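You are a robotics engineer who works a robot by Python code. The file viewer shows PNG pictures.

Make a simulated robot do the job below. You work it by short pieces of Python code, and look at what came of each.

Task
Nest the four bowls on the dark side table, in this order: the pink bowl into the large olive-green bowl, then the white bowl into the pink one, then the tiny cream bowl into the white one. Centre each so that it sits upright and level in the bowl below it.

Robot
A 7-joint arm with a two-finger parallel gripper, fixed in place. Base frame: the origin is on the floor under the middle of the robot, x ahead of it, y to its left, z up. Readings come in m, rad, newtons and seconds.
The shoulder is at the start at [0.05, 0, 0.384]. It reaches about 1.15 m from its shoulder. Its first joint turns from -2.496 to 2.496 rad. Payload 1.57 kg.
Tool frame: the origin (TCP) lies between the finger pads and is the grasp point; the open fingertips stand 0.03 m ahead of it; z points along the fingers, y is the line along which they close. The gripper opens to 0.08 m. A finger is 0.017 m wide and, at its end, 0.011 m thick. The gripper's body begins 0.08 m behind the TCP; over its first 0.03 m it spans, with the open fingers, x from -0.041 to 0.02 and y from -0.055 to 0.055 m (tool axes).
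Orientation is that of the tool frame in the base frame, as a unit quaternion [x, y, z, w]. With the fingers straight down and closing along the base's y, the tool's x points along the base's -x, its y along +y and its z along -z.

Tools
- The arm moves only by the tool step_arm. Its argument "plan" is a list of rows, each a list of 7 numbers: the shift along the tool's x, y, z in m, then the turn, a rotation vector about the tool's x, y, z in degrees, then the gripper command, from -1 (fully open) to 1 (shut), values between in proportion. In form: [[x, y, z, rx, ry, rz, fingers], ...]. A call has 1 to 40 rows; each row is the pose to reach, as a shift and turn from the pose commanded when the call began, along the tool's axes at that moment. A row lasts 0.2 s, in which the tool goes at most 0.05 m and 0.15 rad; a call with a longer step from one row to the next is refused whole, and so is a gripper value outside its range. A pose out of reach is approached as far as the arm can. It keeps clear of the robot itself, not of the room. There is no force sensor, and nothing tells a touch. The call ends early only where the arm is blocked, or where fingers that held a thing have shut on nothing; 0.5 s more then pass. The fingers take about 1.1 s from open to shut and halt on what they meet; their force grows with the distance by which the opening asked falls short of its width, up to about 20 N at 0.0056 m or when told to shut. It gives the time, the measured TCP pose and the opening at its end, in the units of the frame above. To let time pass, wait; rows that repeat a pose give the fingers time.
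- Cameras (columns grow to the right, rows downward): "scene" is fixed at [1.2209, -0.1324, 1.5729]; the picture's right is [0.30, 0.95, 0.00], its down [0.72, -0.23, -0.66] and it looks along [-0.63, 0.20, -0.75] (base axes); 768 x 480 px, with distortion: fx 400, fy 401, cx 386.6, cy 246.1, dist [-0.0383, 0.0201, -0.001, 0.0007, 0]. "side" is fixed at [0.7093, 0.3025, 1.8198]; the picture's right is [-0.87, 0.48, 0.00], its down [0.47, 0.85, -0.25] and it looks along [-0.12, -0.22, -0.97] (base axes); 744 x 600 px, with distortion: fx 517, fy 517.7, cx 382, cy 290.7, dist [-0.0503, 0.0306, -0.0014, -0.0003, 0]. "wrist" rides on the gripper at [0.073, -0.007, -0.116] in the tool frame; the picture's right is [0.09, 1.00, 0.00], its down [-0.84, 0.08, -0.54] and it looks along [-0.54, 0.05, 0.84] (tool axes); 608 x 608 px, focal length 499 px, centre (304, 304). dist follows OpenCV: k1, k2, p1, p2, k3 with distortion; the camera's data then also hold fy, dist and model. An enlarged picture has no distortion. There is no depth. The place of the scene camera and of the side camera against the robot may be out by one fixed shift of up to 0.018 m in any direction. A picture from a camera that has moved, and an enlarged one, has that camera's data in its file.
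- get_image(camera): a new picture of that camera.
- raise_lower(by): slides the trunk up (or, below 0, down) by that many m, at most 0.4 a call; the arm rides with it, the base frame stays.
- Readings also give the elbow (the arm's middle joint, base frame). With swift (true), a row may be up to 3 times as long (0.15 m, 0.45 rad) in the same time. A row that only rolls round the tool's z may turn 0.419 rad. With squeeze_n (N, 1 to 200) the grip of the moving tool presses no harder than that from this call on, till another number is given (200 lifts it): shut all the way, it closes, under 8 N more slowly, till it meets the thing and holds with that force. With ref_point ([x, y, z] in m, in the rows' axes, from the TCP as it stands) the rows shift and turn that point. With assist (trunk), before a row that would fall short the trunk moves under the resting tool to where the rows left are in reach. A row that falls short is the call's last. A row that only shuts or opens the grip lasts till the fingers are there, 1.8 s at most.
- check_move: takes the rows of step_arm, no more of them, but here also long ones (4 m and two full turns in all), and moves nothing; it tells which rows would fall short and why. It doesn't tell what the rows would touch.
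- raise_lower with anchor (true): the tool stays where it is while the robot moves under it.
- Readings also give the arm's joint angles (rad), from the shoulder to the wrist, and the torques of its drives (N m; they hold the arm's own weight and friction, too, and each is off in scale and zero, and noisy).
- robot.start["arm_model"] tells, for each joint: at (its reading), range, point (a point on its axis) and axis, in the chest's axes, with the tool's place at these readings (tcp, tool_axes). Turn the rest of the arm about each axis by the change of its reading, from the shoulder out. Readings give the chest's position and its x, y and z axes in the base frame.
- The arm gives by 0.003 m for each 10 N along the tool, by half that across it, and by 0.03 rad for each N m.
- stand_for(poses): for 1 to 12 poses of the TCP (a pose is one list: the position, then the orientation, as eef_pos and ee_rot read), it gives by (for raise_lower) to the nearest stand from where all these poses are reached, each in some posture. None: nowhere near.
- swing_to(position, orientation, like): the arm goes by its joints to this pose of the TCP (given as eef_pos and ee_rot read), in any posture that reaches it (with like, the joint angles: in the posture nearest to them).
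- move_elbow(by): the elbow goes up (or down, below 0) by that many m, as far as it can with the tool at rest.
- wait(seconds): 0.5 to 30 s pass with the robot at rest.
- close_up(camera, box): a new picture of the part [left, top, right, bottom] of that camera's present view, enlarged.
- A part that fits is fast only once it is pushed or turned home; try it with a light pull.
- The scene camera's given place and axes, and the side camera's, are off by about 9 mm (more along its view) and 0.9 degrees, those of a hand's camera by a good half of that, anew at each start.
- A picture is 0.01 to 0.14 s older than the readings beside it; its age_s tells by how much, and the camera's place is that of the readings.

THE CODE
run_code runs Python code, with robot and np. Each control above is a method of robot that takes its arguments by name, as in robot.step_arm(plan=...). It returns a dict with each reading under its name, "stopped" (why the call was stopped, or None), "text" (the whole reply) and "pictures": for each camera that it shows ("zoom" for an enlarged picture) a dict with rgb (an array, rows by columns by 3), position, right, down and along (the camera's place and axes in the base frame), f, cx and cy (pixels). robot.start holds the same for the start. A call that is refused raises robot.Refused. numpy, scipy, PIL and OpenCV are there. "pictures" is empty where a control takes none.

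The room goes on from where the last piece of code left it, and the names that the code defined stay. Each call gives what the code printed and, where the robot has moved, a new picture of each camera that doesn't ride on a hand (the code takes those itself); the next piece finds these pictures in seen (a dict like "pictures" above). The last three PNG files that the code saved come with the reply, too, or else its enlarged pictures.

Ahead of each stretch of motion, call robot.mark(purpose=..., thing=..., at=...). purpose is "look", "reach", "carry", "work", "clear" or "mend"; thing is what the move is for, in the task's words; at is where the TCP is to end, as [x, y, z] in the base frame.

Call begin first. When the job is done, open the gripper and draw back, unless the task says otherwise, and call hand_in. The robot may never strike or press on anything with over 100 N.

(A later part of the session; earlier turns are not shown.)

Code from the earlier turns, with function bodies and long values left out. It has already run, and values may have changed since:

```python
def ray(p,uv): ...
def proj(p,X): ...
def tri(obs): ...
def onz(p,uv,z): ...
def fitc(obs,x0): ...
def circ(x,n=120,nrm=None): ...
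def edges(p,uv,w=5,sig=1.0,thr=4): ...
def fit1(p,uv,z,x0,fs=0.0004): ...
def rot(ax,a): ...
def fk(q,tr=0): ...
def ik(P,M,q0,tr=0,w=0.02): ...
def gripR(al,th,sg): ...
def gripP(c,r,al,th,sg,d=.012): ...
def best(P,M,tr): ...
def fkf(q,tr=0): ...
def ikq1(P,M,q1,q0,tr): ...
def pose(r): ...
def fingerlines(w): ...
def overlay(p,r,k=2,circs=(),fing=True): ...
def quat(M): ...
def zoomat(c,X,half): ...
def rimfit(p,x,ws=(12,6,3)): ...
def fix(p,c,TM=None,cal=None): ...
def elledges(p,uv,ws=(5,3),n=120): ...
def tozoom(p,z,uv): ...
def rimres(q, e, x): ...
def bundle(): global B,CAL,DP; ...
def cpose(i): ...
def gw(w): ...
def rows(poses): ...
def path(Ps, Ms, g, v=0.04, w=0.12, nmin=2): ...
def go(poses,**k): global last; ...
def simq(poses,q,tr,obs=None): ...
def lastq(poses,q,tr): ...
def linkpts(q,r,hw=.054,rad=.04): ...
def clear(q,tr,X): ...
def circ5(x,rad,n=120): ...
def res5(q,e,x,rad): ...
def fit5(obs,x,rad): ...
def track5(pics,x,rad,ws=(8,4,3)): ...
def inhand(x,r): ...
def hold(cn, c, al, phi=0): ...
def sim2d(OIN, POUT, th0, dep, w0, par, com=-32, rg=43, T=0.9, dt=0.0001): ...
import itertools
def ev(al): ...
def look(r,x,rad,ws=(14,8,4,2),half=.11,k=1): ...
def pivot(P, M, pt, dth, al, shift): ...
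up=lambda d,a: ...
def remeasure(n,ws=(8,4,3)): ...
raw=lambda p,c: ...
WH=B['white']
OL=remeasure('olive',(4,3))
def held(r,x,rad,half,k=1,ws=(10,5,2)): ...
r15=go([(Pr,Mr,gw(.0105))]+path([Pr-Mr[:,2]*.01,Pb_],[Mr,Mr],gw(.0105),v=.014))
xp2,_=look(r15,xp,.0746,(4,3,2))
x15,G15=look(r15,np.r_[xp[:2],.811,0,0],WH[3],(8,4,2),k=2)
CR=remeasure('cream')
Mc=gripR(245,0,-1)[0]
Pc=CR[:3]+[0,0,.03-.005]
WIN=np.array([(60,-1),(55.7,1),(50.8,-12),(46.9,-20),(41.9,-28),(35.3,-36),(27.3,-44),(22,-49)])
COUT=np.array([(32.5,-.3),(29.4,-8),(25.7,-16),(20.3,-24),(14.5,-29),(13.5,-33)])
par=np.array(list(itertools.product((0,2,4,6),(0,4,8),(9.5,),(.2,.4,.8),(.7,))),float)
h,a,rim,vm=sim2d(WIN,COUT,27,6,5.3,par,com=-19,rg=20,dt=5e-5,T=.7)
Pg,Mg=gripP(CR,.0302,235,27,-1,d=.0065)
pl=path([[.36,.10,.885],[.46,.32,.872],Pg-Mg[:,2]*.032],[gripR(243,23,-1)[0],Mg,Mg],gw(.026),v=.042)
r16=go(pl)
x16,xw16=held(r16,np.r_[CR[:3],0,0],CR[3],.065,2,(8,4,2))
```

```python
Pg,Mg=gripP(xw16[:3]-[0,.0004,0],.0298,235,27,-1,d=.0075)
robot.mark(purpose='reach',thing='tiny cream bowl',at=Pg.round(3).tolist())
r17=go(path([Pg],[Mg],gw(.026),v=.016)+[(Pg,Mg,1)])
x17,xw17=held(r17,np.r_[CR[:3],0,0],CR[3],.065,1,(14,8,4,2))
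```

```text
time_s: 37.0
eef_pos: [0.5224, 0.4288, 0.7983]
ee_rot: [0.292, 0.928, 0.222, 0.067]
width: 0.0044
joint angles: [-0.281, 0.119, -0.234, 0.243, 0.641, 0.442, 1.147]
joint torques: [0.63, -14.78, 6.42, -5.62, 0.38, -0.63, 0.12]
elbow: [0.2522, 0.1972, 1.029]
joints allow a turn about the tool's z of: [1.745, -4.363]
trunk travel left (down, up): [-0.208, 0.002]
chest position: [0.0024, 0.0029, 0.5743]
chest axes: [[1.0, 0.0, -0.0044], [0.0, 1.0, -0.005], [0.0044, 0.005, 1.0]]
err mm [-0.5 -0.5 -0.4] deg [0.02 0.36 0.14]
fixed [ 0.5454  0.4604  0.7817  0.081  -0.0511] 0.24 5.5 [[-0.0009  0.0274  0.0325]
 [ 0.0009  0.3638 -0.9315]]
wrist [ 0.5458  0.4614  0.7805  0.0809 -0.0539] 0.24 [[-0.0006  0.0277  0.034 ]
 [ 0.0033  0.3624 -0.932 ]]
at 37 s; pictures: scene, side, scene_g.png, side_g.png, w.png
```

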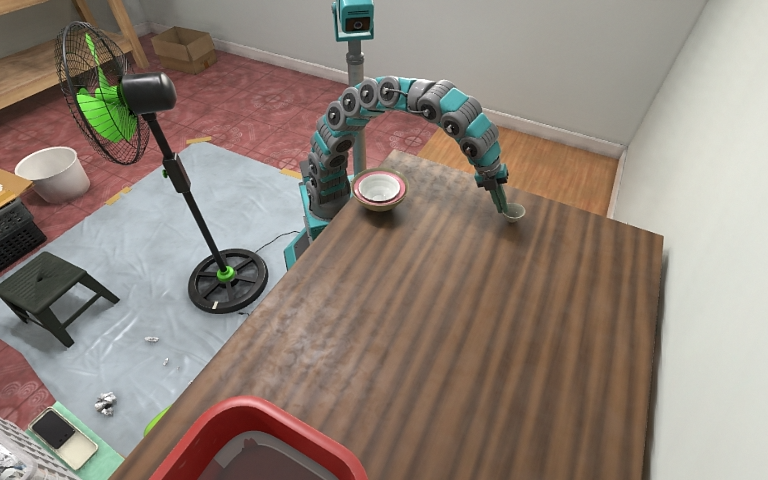

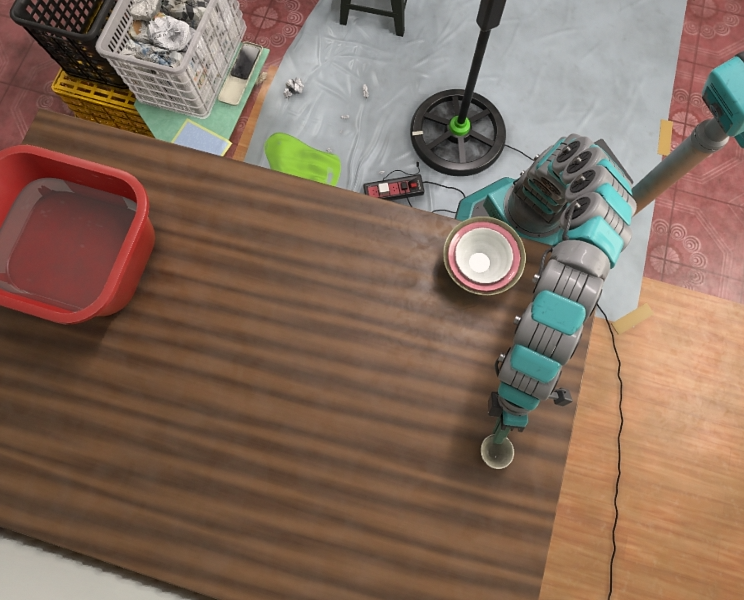

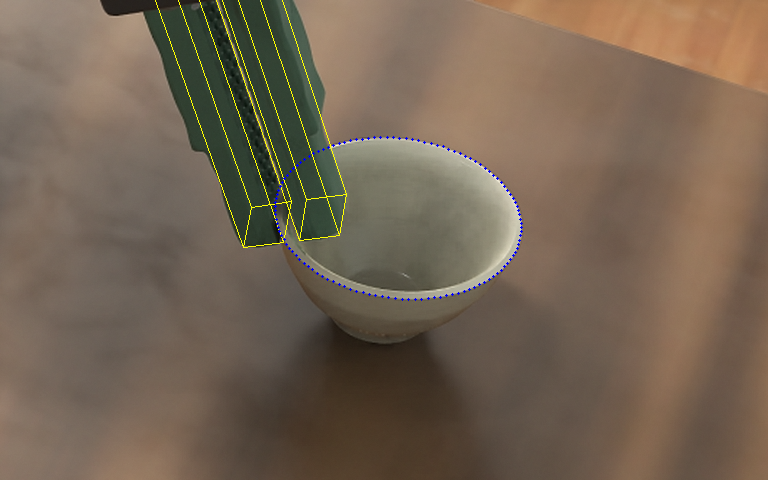

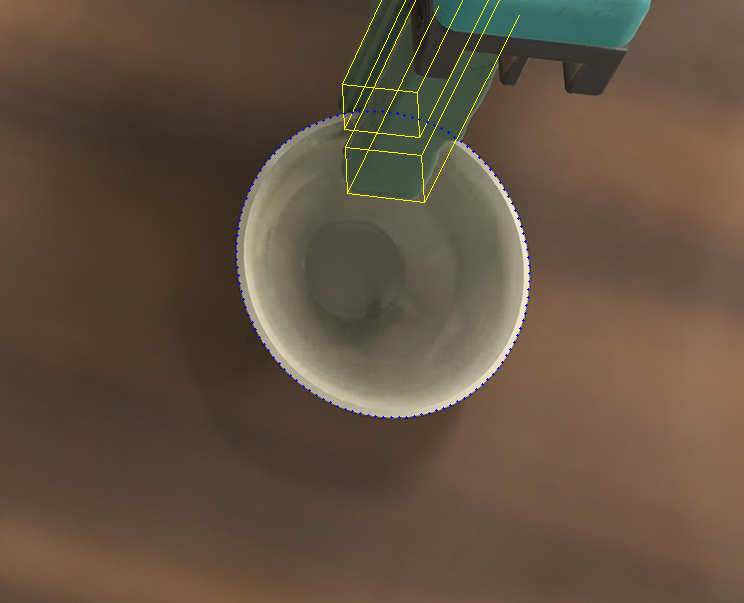

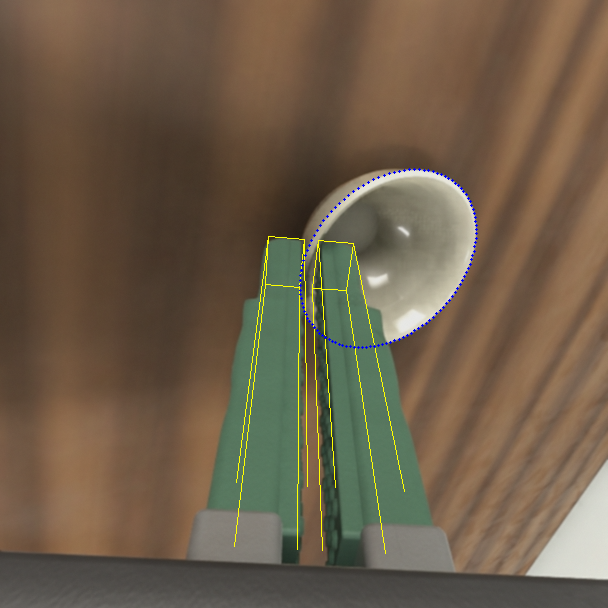

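```python
xwh,_=look(r17,x15,WH[3],(6,3,2))
HC=inhand(xw17,r17)
way=[hold(HC,[.535,.442,.812],235,-5),hold(HC,[.49,.355,.858],238,-2),hold(HC,[.405,.185,.875],243),hold(HC,[*xwh[:2],.855],245)]
pl=path([w[0] for w in way],[w[1] for w in way],1,v=.036,w=.08);print(len(pl),lastq(pl,r17['joint angles'],.104))
ck=robot.check_move(plan=rows(pl))['text'];print(ck);assert 'every row' in ck
robot.mark(purpose='carry',thing='tiny cream bowl',at=hold(HC,xwh[:3]-[0,0,.015],245)[0].round(3).tolist())
r18=go(pl)
x18,xw18=held(r18,np.r_[xwh[:2],.855,0,0],CR[3],.09,1,(8,4,2))
par=np.array(list(itertools.product((0,1,2,3,4),(0,2,4,6),(8.5,),(.2,.4,.8),(1.3,))),float)
h,a,rim,vm=sim2d(WIN,COUT,21.3,7.8,4.4,par,com=-19,rg=20,dt=5e-5,T=.7)
for i in range(0,len(par),3): print(par[i,:3],'h',h[i].round(1),'tilt',a[i:i+3].round(1),'x',rim[i:i+3].real.round(1),'z',rim[i].imag.round(1),'v',vm[i+1].round())
```

```text
[ 0.3684  0.1133  0.8081 -0.004   0.0023] res 0.24 off mm [-1.  -1.4 -5.7] tilt 0.3 high side az 240.0
14 (array([-0.02, -0.09,  0.07,  0.38,  0.21,  0.58,  0.51]), np.float64(0.0), array([0.125, 0.106]))
every row is in reach
time_s: 40.2
eef_pos: [0.3522, 0.079, 0.8775]
ee_rot: [0.204, 0.962, 0.18, 0.035]
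width: 0.0042
joint angles: [-0.012, -0.087, 0.065, 0.382, 0.213, 0.571, 0.501]
joint torques: [-0.03, -6.74, 0.16, -5.21, 0.88, -0.24, 0.15]
elbow: [0.0702, -0.0344, 1.1016]
joints allow a turn about the tool's z of: [0.698, -4.538]
trunk travel left (down, up): [-0.208, 0.002]
chest position: [0.0024, 0.002, 0.5757]
chest axes: [[1.0, 0.0, -0.0034], [0.0, 1.0, -0.0038], [0.0034, 0.0038, 1.0]]
err mm [-0.3  0.4  0.9] deg [-0.05  0.2  -0.06]
fixed [ 0.368   0.1136  0.8564 -0.009   0.0087] 0.25 0.7 [[-0.0006  0.0278  0.0334]
 [ 0.0018  0.3713 -0.9285]]
wrist [ 0.3698  0.1141  0.8554 -0.0205  0.0563] 0.43 [[-0.0021  0.0286  0.0347]
 [-0.0371  0.3985 -0.9164]]
[0.  0.  8.5] h -13.4 tilt [-0.  0. -0.] x [0.1 0.  0. ] z -16.0 v 213.0
[0.  2.  8.5] h -14.2 tilt [-0.  0.  0.] x [0.8 1.  1.1] z -16.0 v 160.0
[0.  4.  8.5] h -15.1 tilt [-0. -0. -0.] x [1.9 1.9 1.9] z -16.0 v 45.0
[0.  6.  8.5] h -14.8 tilt [-0.  0.  0.] x [3.1 3.1 3.1] z -16.0 v 79.0
[1.  0.  8.5] h -15.0 tilt [0. 0. 0.] x [-1. -1. -1.] z -16.0 v 140.0
[1.  2.  8.5] h -15.5 tilt [-0.  0.  0.] x [0.1 0.1 0.1] z -16.0 v 30.0
[1.  4.  8.5] h -15.1 tilt [-0. -0. -0.] x [0.9 0.9 0.9] z -16.0 v 45.0
[1.  6.  8.5] h -14.8 tilt [-0.  0.  0.] x [2.1 2.1 2.1] z -16.0 v 79.0
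[2.  0.  8.5] h -16.0 tilt [0. 0. 0.] x [-2. -2. -2.] z -16.0 v 7.0
[2.  2.  8.5] h -15.5 tilt [-0.  0.  0.] x [-0.9 -0.9 -0.9] z -16.0 v 30.0
[2.  4.  8.5] h -15.1 tilt [-0. -0. -0.] x [-0.1 -0.1 -0.1] z -16.0 v 45.0
[2.  6.  8.5] h -14.8 tilt [-0.  0.  0.] x [1.1 1.1 1.1] z -16.0 v 79.0
[3.  0.  8.5] h -16.0 tilt [0. 0. 0.] x [-3. -3. -3.] z -16.0 v 7.0
[3.  2.  8.5] h -15.5 tilt [-0.  0.  0.] x [-1.9 -1.9 -1.9] z -16.0 v 30.0
[3.  4.  8.5] h -15.1 tilt [-0. -0. -0.] x [-1.1 -1.1 -1.1] z -16.0 v 45.0
[3.  6.  8.5] h -14.8 tilt [-0.  0.  0.] x [0.1 0.1 0.1] z -16.0 v 79.0
[4.  0.  8.5] h -16.0 tilt [0. 0. 0.] x [-4. -4. -4.] z -16.0 v 7.0
[4.  2.  8.5] h -15.5 tilt [-0.  0.  0.] x [-2.9 -2.9 -2.9] z -16.0 v 30.0
[4.  4.  8.5] h -15.1 tilt [-0. -0. -0.] x [-2.1 -2.1 -2.1] z -16.0 v 45.0
[4.  6.  8.5] h -14.8 tilt [-0.  0.  0.] x [-0.9 -0.9 -0.9] z -16.0 v 79.0
at 40 s; pictures: scene, side, scene_g.png, side_g.png, w.png
```

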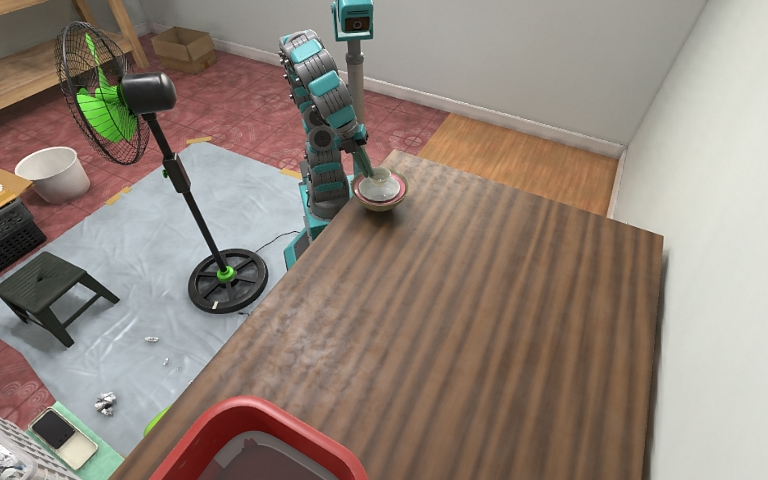

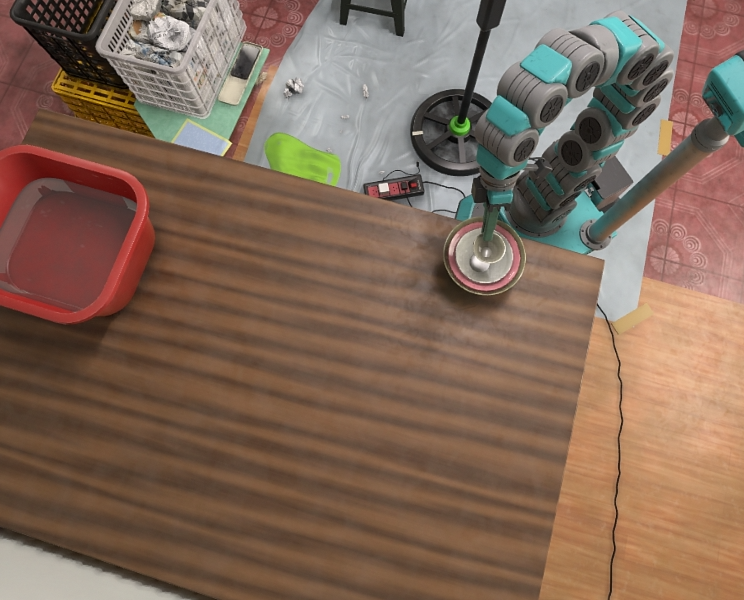

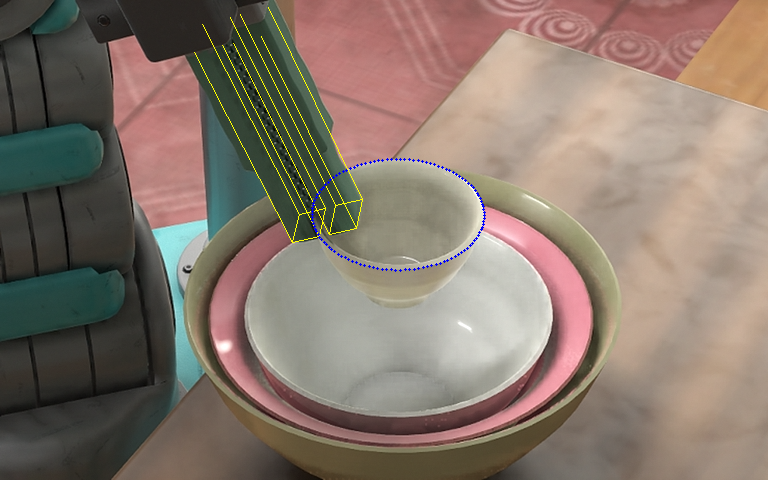

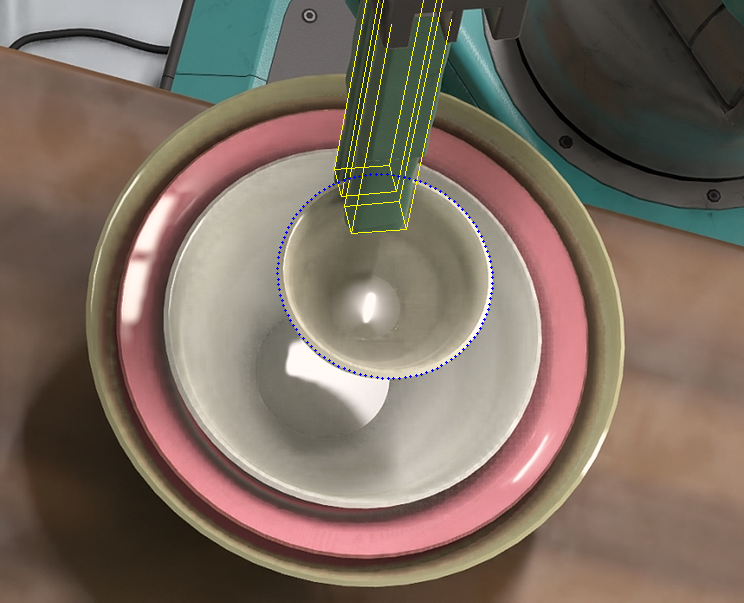

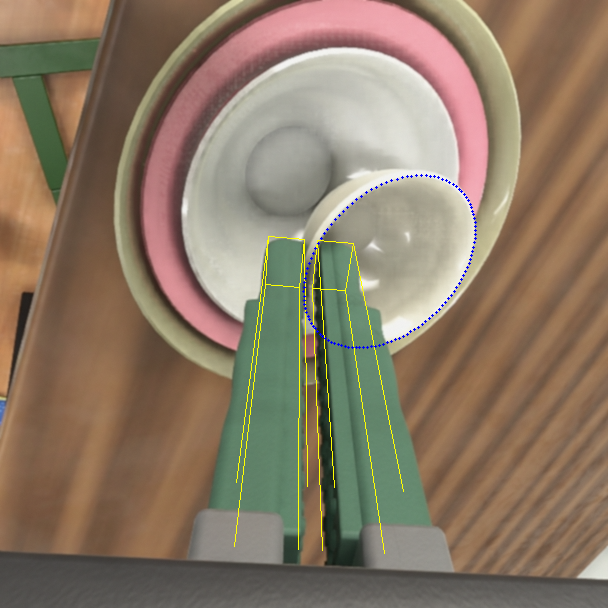

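```python
tgt=xwh[:3]-.0017*ev(245)+[0,0,-.014]
Pr,Mr=hold(HC,tgt+[.0004,0,-.001],245,2.5)
r19=go(path([Pr],[Mr],1,v=.014))
x19,xw19=held(r19,np.r_[tgt,np.radians(3)*np.cross(ev(245),[0,0,1])[:2]],CR[3],.075,2,(5,3,2))
print((x19[:3]-tgt)*1000,(x19[:3]-xwh[:3])@ev(245),(x19[:3]-xwh[:3])@ev(335))
T,M=pose(r19)
for w in (.0045,.009):
    Q=T+M@[0,-w/2-.011,.03]-xwh[:3];print(Q@ev(245),Q[2],np.interp(Q[2]*1000,WIN[:0:-1,1],WIN[:0:-1,0]))
```

```text
time_s: 42.0
eef_pos: [0.3531, 0.0804, 0.8169]
ee_rot: [0.205, 0.965, 0.161, 0.031]
width: 0.0042
joint angles: [-0.019, -0.098, 0.056, 0.442, 0.194, 0.508, 0.464]
joint torques: [0.37, -6.35, 0.27, -5.69, 0.72, -0.26, 0.09]
elbow: [0.0812, -0.0253, 1.0883]
joints allow a turn about the tool's z of: [0.524, -4.538]
trunk travel left (down, up): [-0.208, 0.002]
chest position: [0.0024, 0.002, 0.5757]
chest axes: [[1.0, 0.0, -0.0034], [0.0, 1.0, -0.0039], [0.0034, 0.0039, 1.0]]
err mm [-0.9 -0.6  0.5] deg [ 0.16  0.06 -0.1 ]
fixed [ 0.3689  0.1141  0.7949 -0.0472  0.0257] 0.25 3.1 [[-0.0009  0.0281  0.0329]
 [ 0.0019  0.3736 -0.9276]]
wrist [ 0.3695  0.1148  0.7923 -0.0404  0.0145] 0.2 [[-0.0011  0.0281  0.0356]
 [ 0.0094  0.3636 -0.9315]]
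[-0.21598087 -0.7386556   0.73865037] -0.0009392732213253084 0.00011642419861445559
0.03915887821788195 -0.02389001938040891 44.46873788724443
0.041287677225097526 -0.02461766333140747 44.01396041787033
at 42 s; pictures: scene, side, scene_g.png, side_g.png, w.png
```

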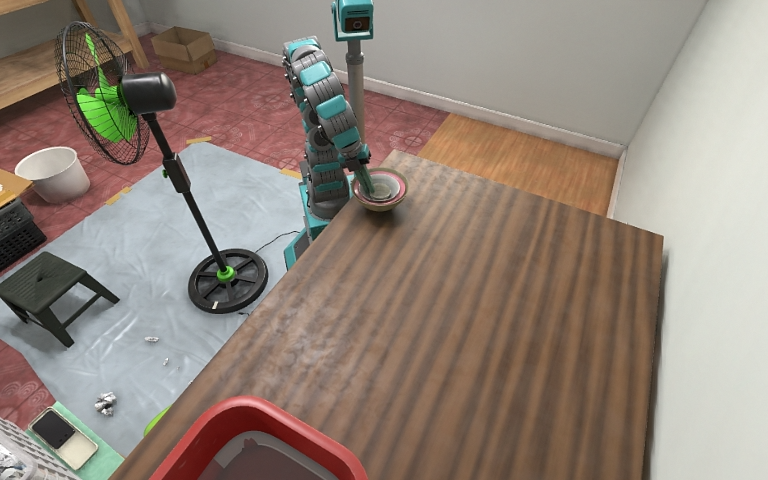

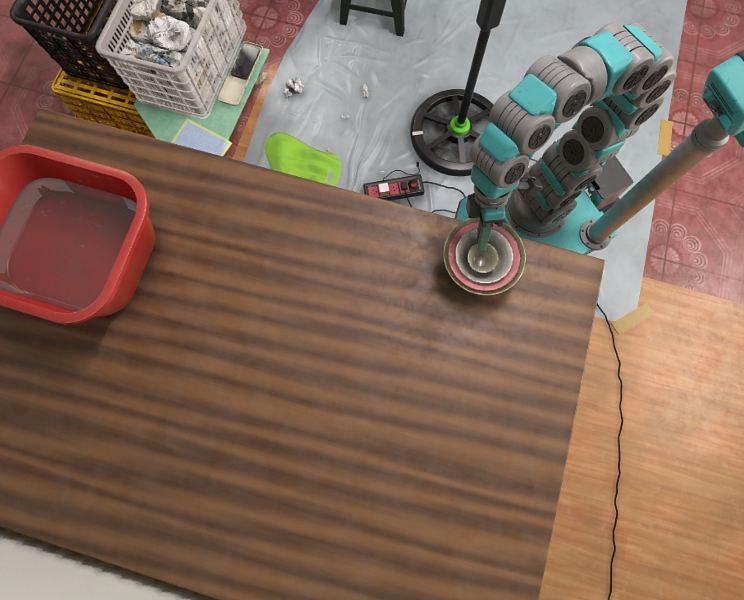

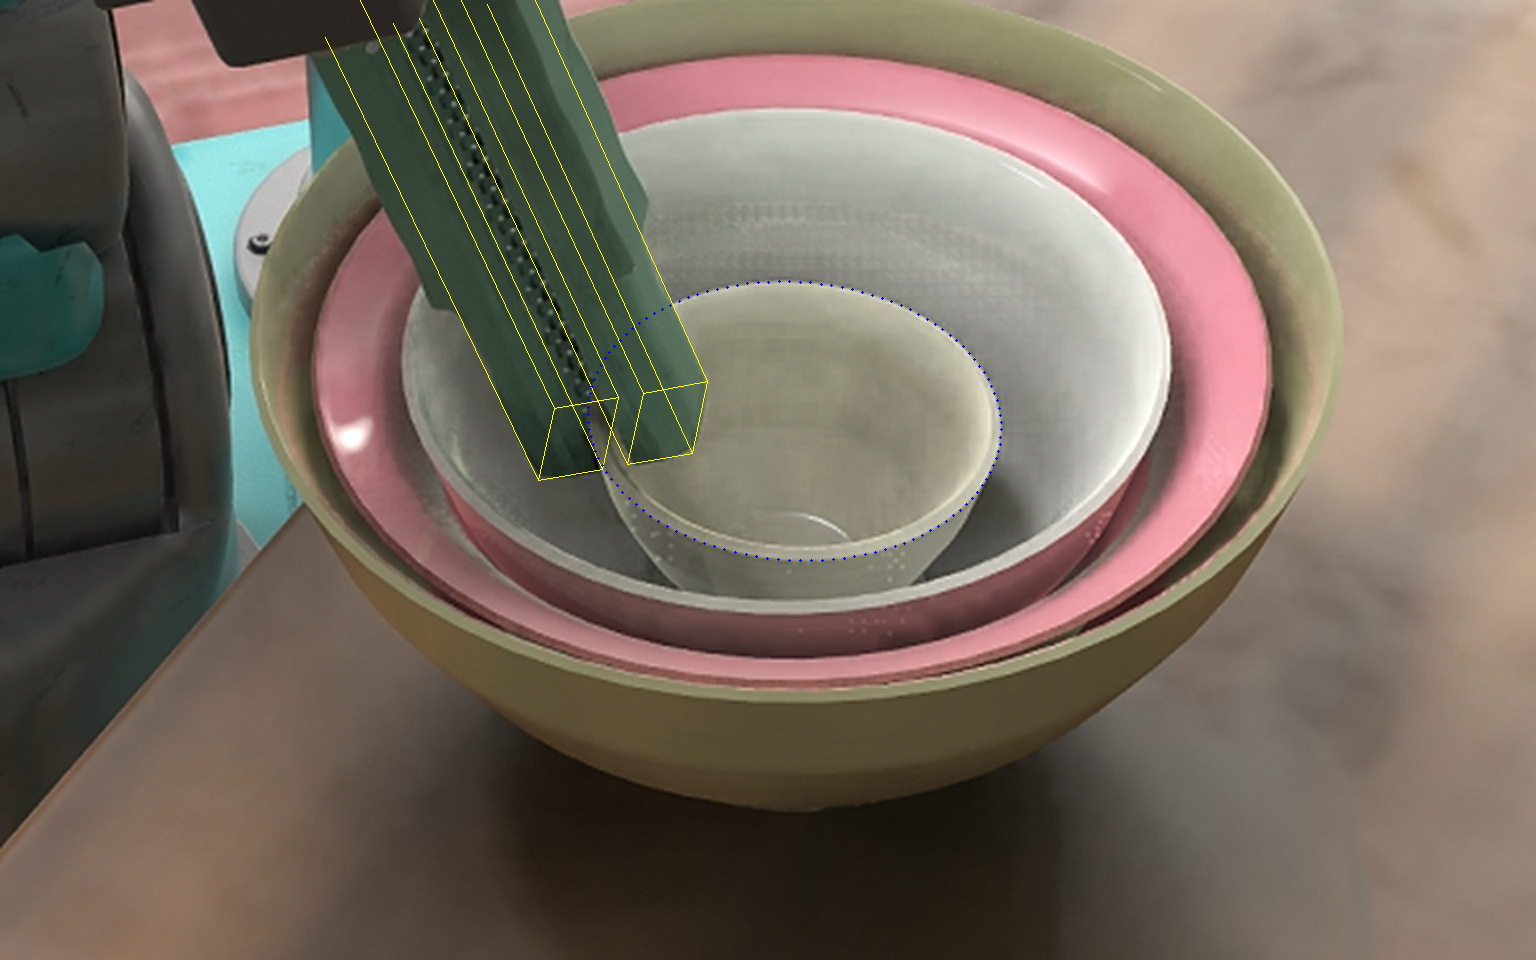

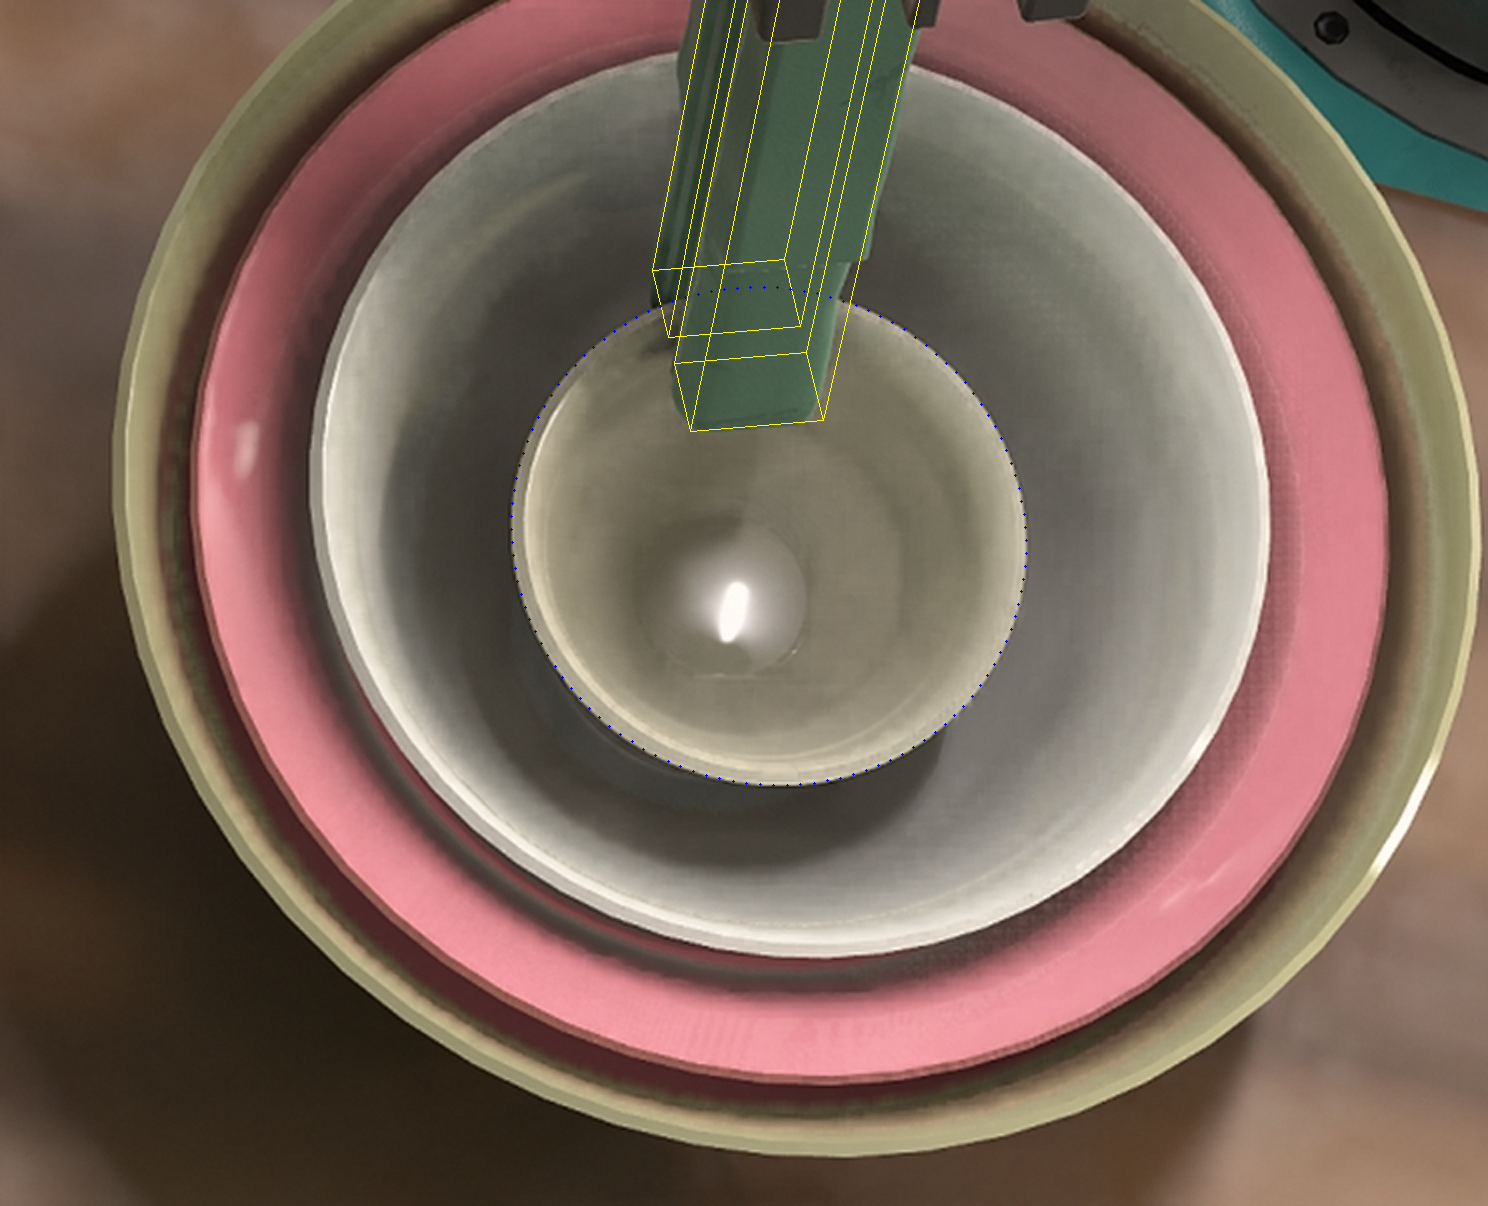

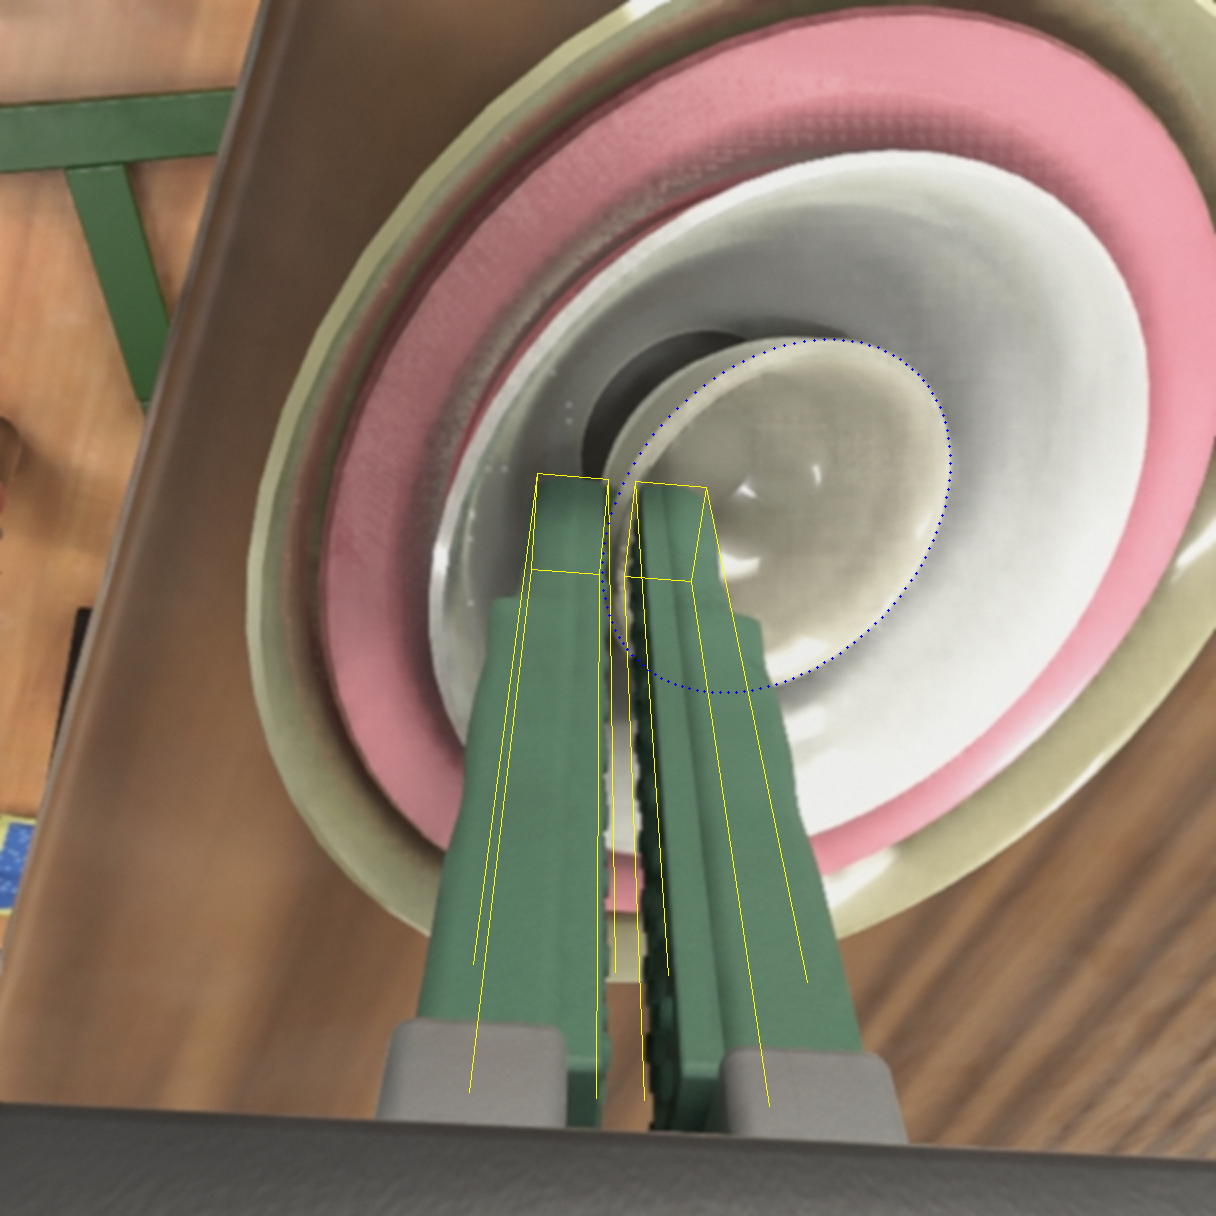

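```python
Me=gripR(245,24,-1)[0];Pe=Pr+.04*ev(245)+[0,0,.125]
pl=path([Pr-Mr[:,2]*.015,Pr-Mr[:,2]*.05,Pe],[Mr,Mr,Me],0,v=.021)
pl=[(Pr,Mr,gw(.009))]+[(P,M,gw(.009) if P[2]<.875 else -1) for P,M,g in pl]
ck=robot.check_move(plan=rows(pl))['text'];print(ck,lastq(pl,r19['joint angles'],.104));assert 'every row' in ck
robot.mark(purpose='clear',thing='tiny cream bowl',at=Pe.round(3).tolist())
r20=go(pl)
for n,x,rad in (('olive',np.r_[OL[:3],0,0],OL[3]),('pink',xp2,.0746),('white',xwh,WH[3])):
    print(n);look(r20,x,rad,(4,3,2))
print('cream');xc,G=look(r20,np.r_[xwh[:2],.792,0,0],CR[3],(6,3,2),half=.095,k=2)
```

```text
every row is in reach (array([ 0.04, -0.08,  0.1 ,  0.31,  0.2 ,  0.66,  0.52]), np.float64(0.0), array([0.137, 0.158]))
time_s: 44.6
eef_pos: [0.3374, 0.045, 0.9421]
ee_rot: [0.21, 0.956, 0.202, 0.045]
width: 0.08
joint angles: [0.042, -0.08, 0.103, 0.314, 0.194, 0.649, 0.511]
joint torques: [0.37, -4.89, -0.87, -4.89, 0.82, -0.11, 0.07]
elbow: [0.0567, -0.0565, 1.112]
joints allow a turn about the tool's z of: [1.222, -4.189]
trunk travel left (down, up): [-0.208, 0.002]
chest position: [0.0023, 0.0019, 0.5757]
chest axes: [[1.0, 0.0, -0.0034], [0.0, 1.0, -0.0037], [0.0034, 0.0037, 1.0]]
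err mm [0.3 0.2 0.7] deg [-0.14 -0.01  0.21]
olive
[ 0.3696  0.1147  0.814  -0.0038 -0.0023] res 0.25 off mm [ 0.2 -0.   0.1] tilt 0.3 high side az 301.0
pink
[ 0.3678  0.1145  0.8069 -0.0031 -0.0129] res 0.43 off mm [-1.6 -0.2 -6.9] tilt 0.8 high side az 347.0
white
[ 0.3684  0.1132  0.8081 -0.0034  0.0019] res 0.23 off mm [-1.  -1.5 -5.7] tilt 0.2 high side az 240.0
cream
[ 0.369   0.1134  0.7926 -0.0067  0.0036] res 0.24 off mm [ -0.4  -1.2 -21.2] tilt 0.4 high side az 242.0
at 45 s; pictures: scene, side, scene_g.png, side_g.png, w.png
```

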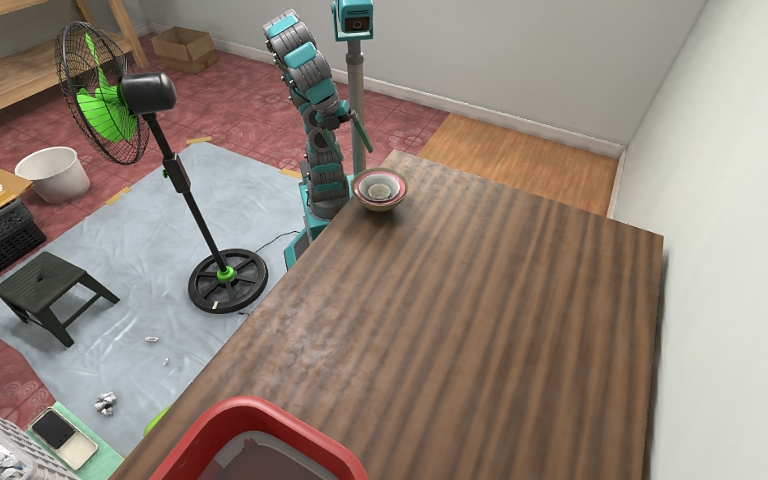

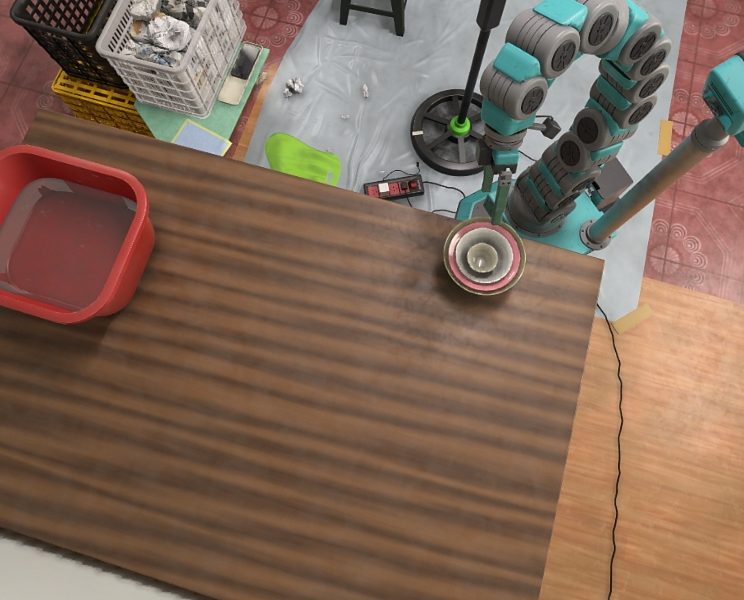

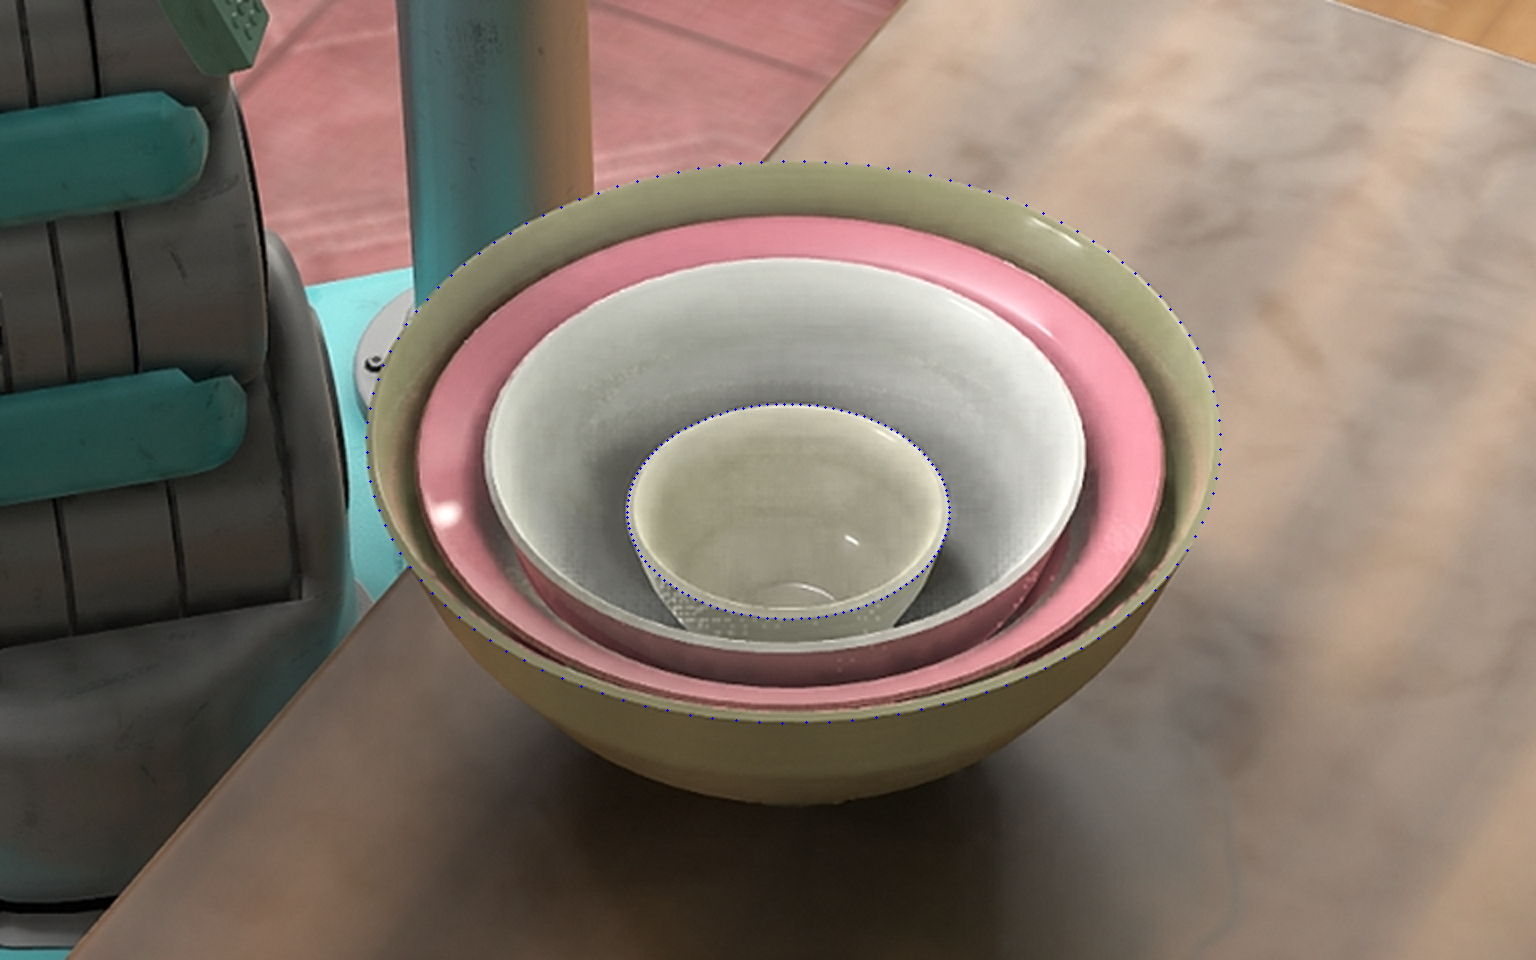

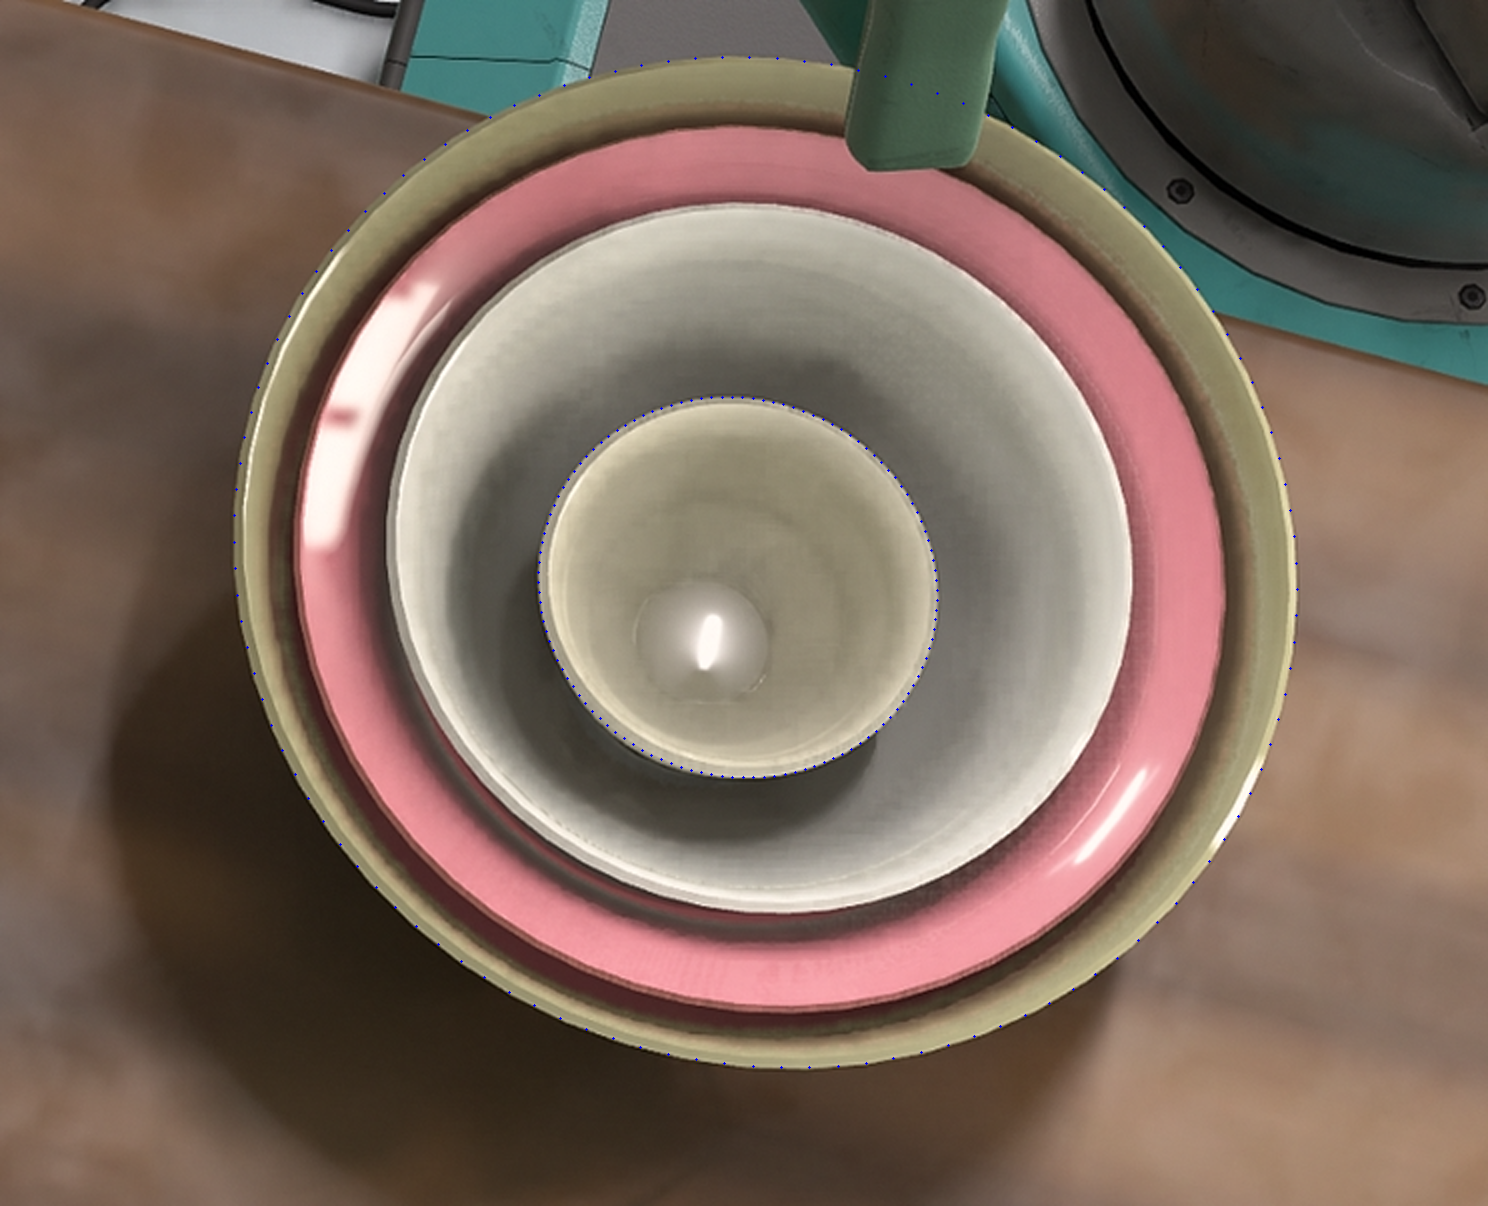

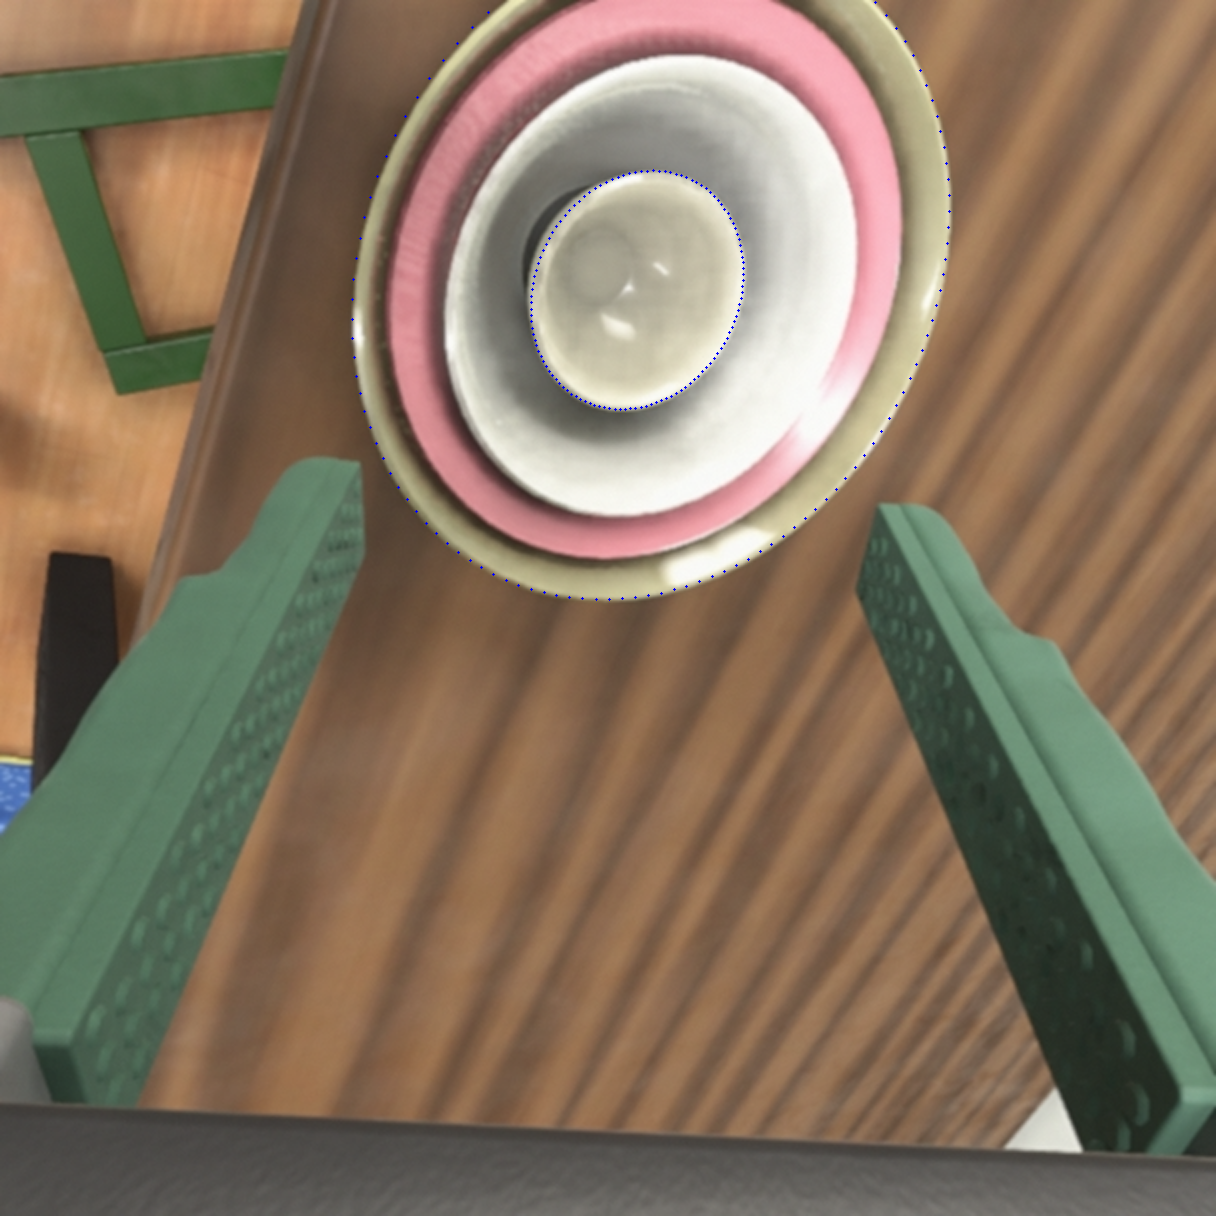

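Request:
hand_in()

```text
Handed in.
```

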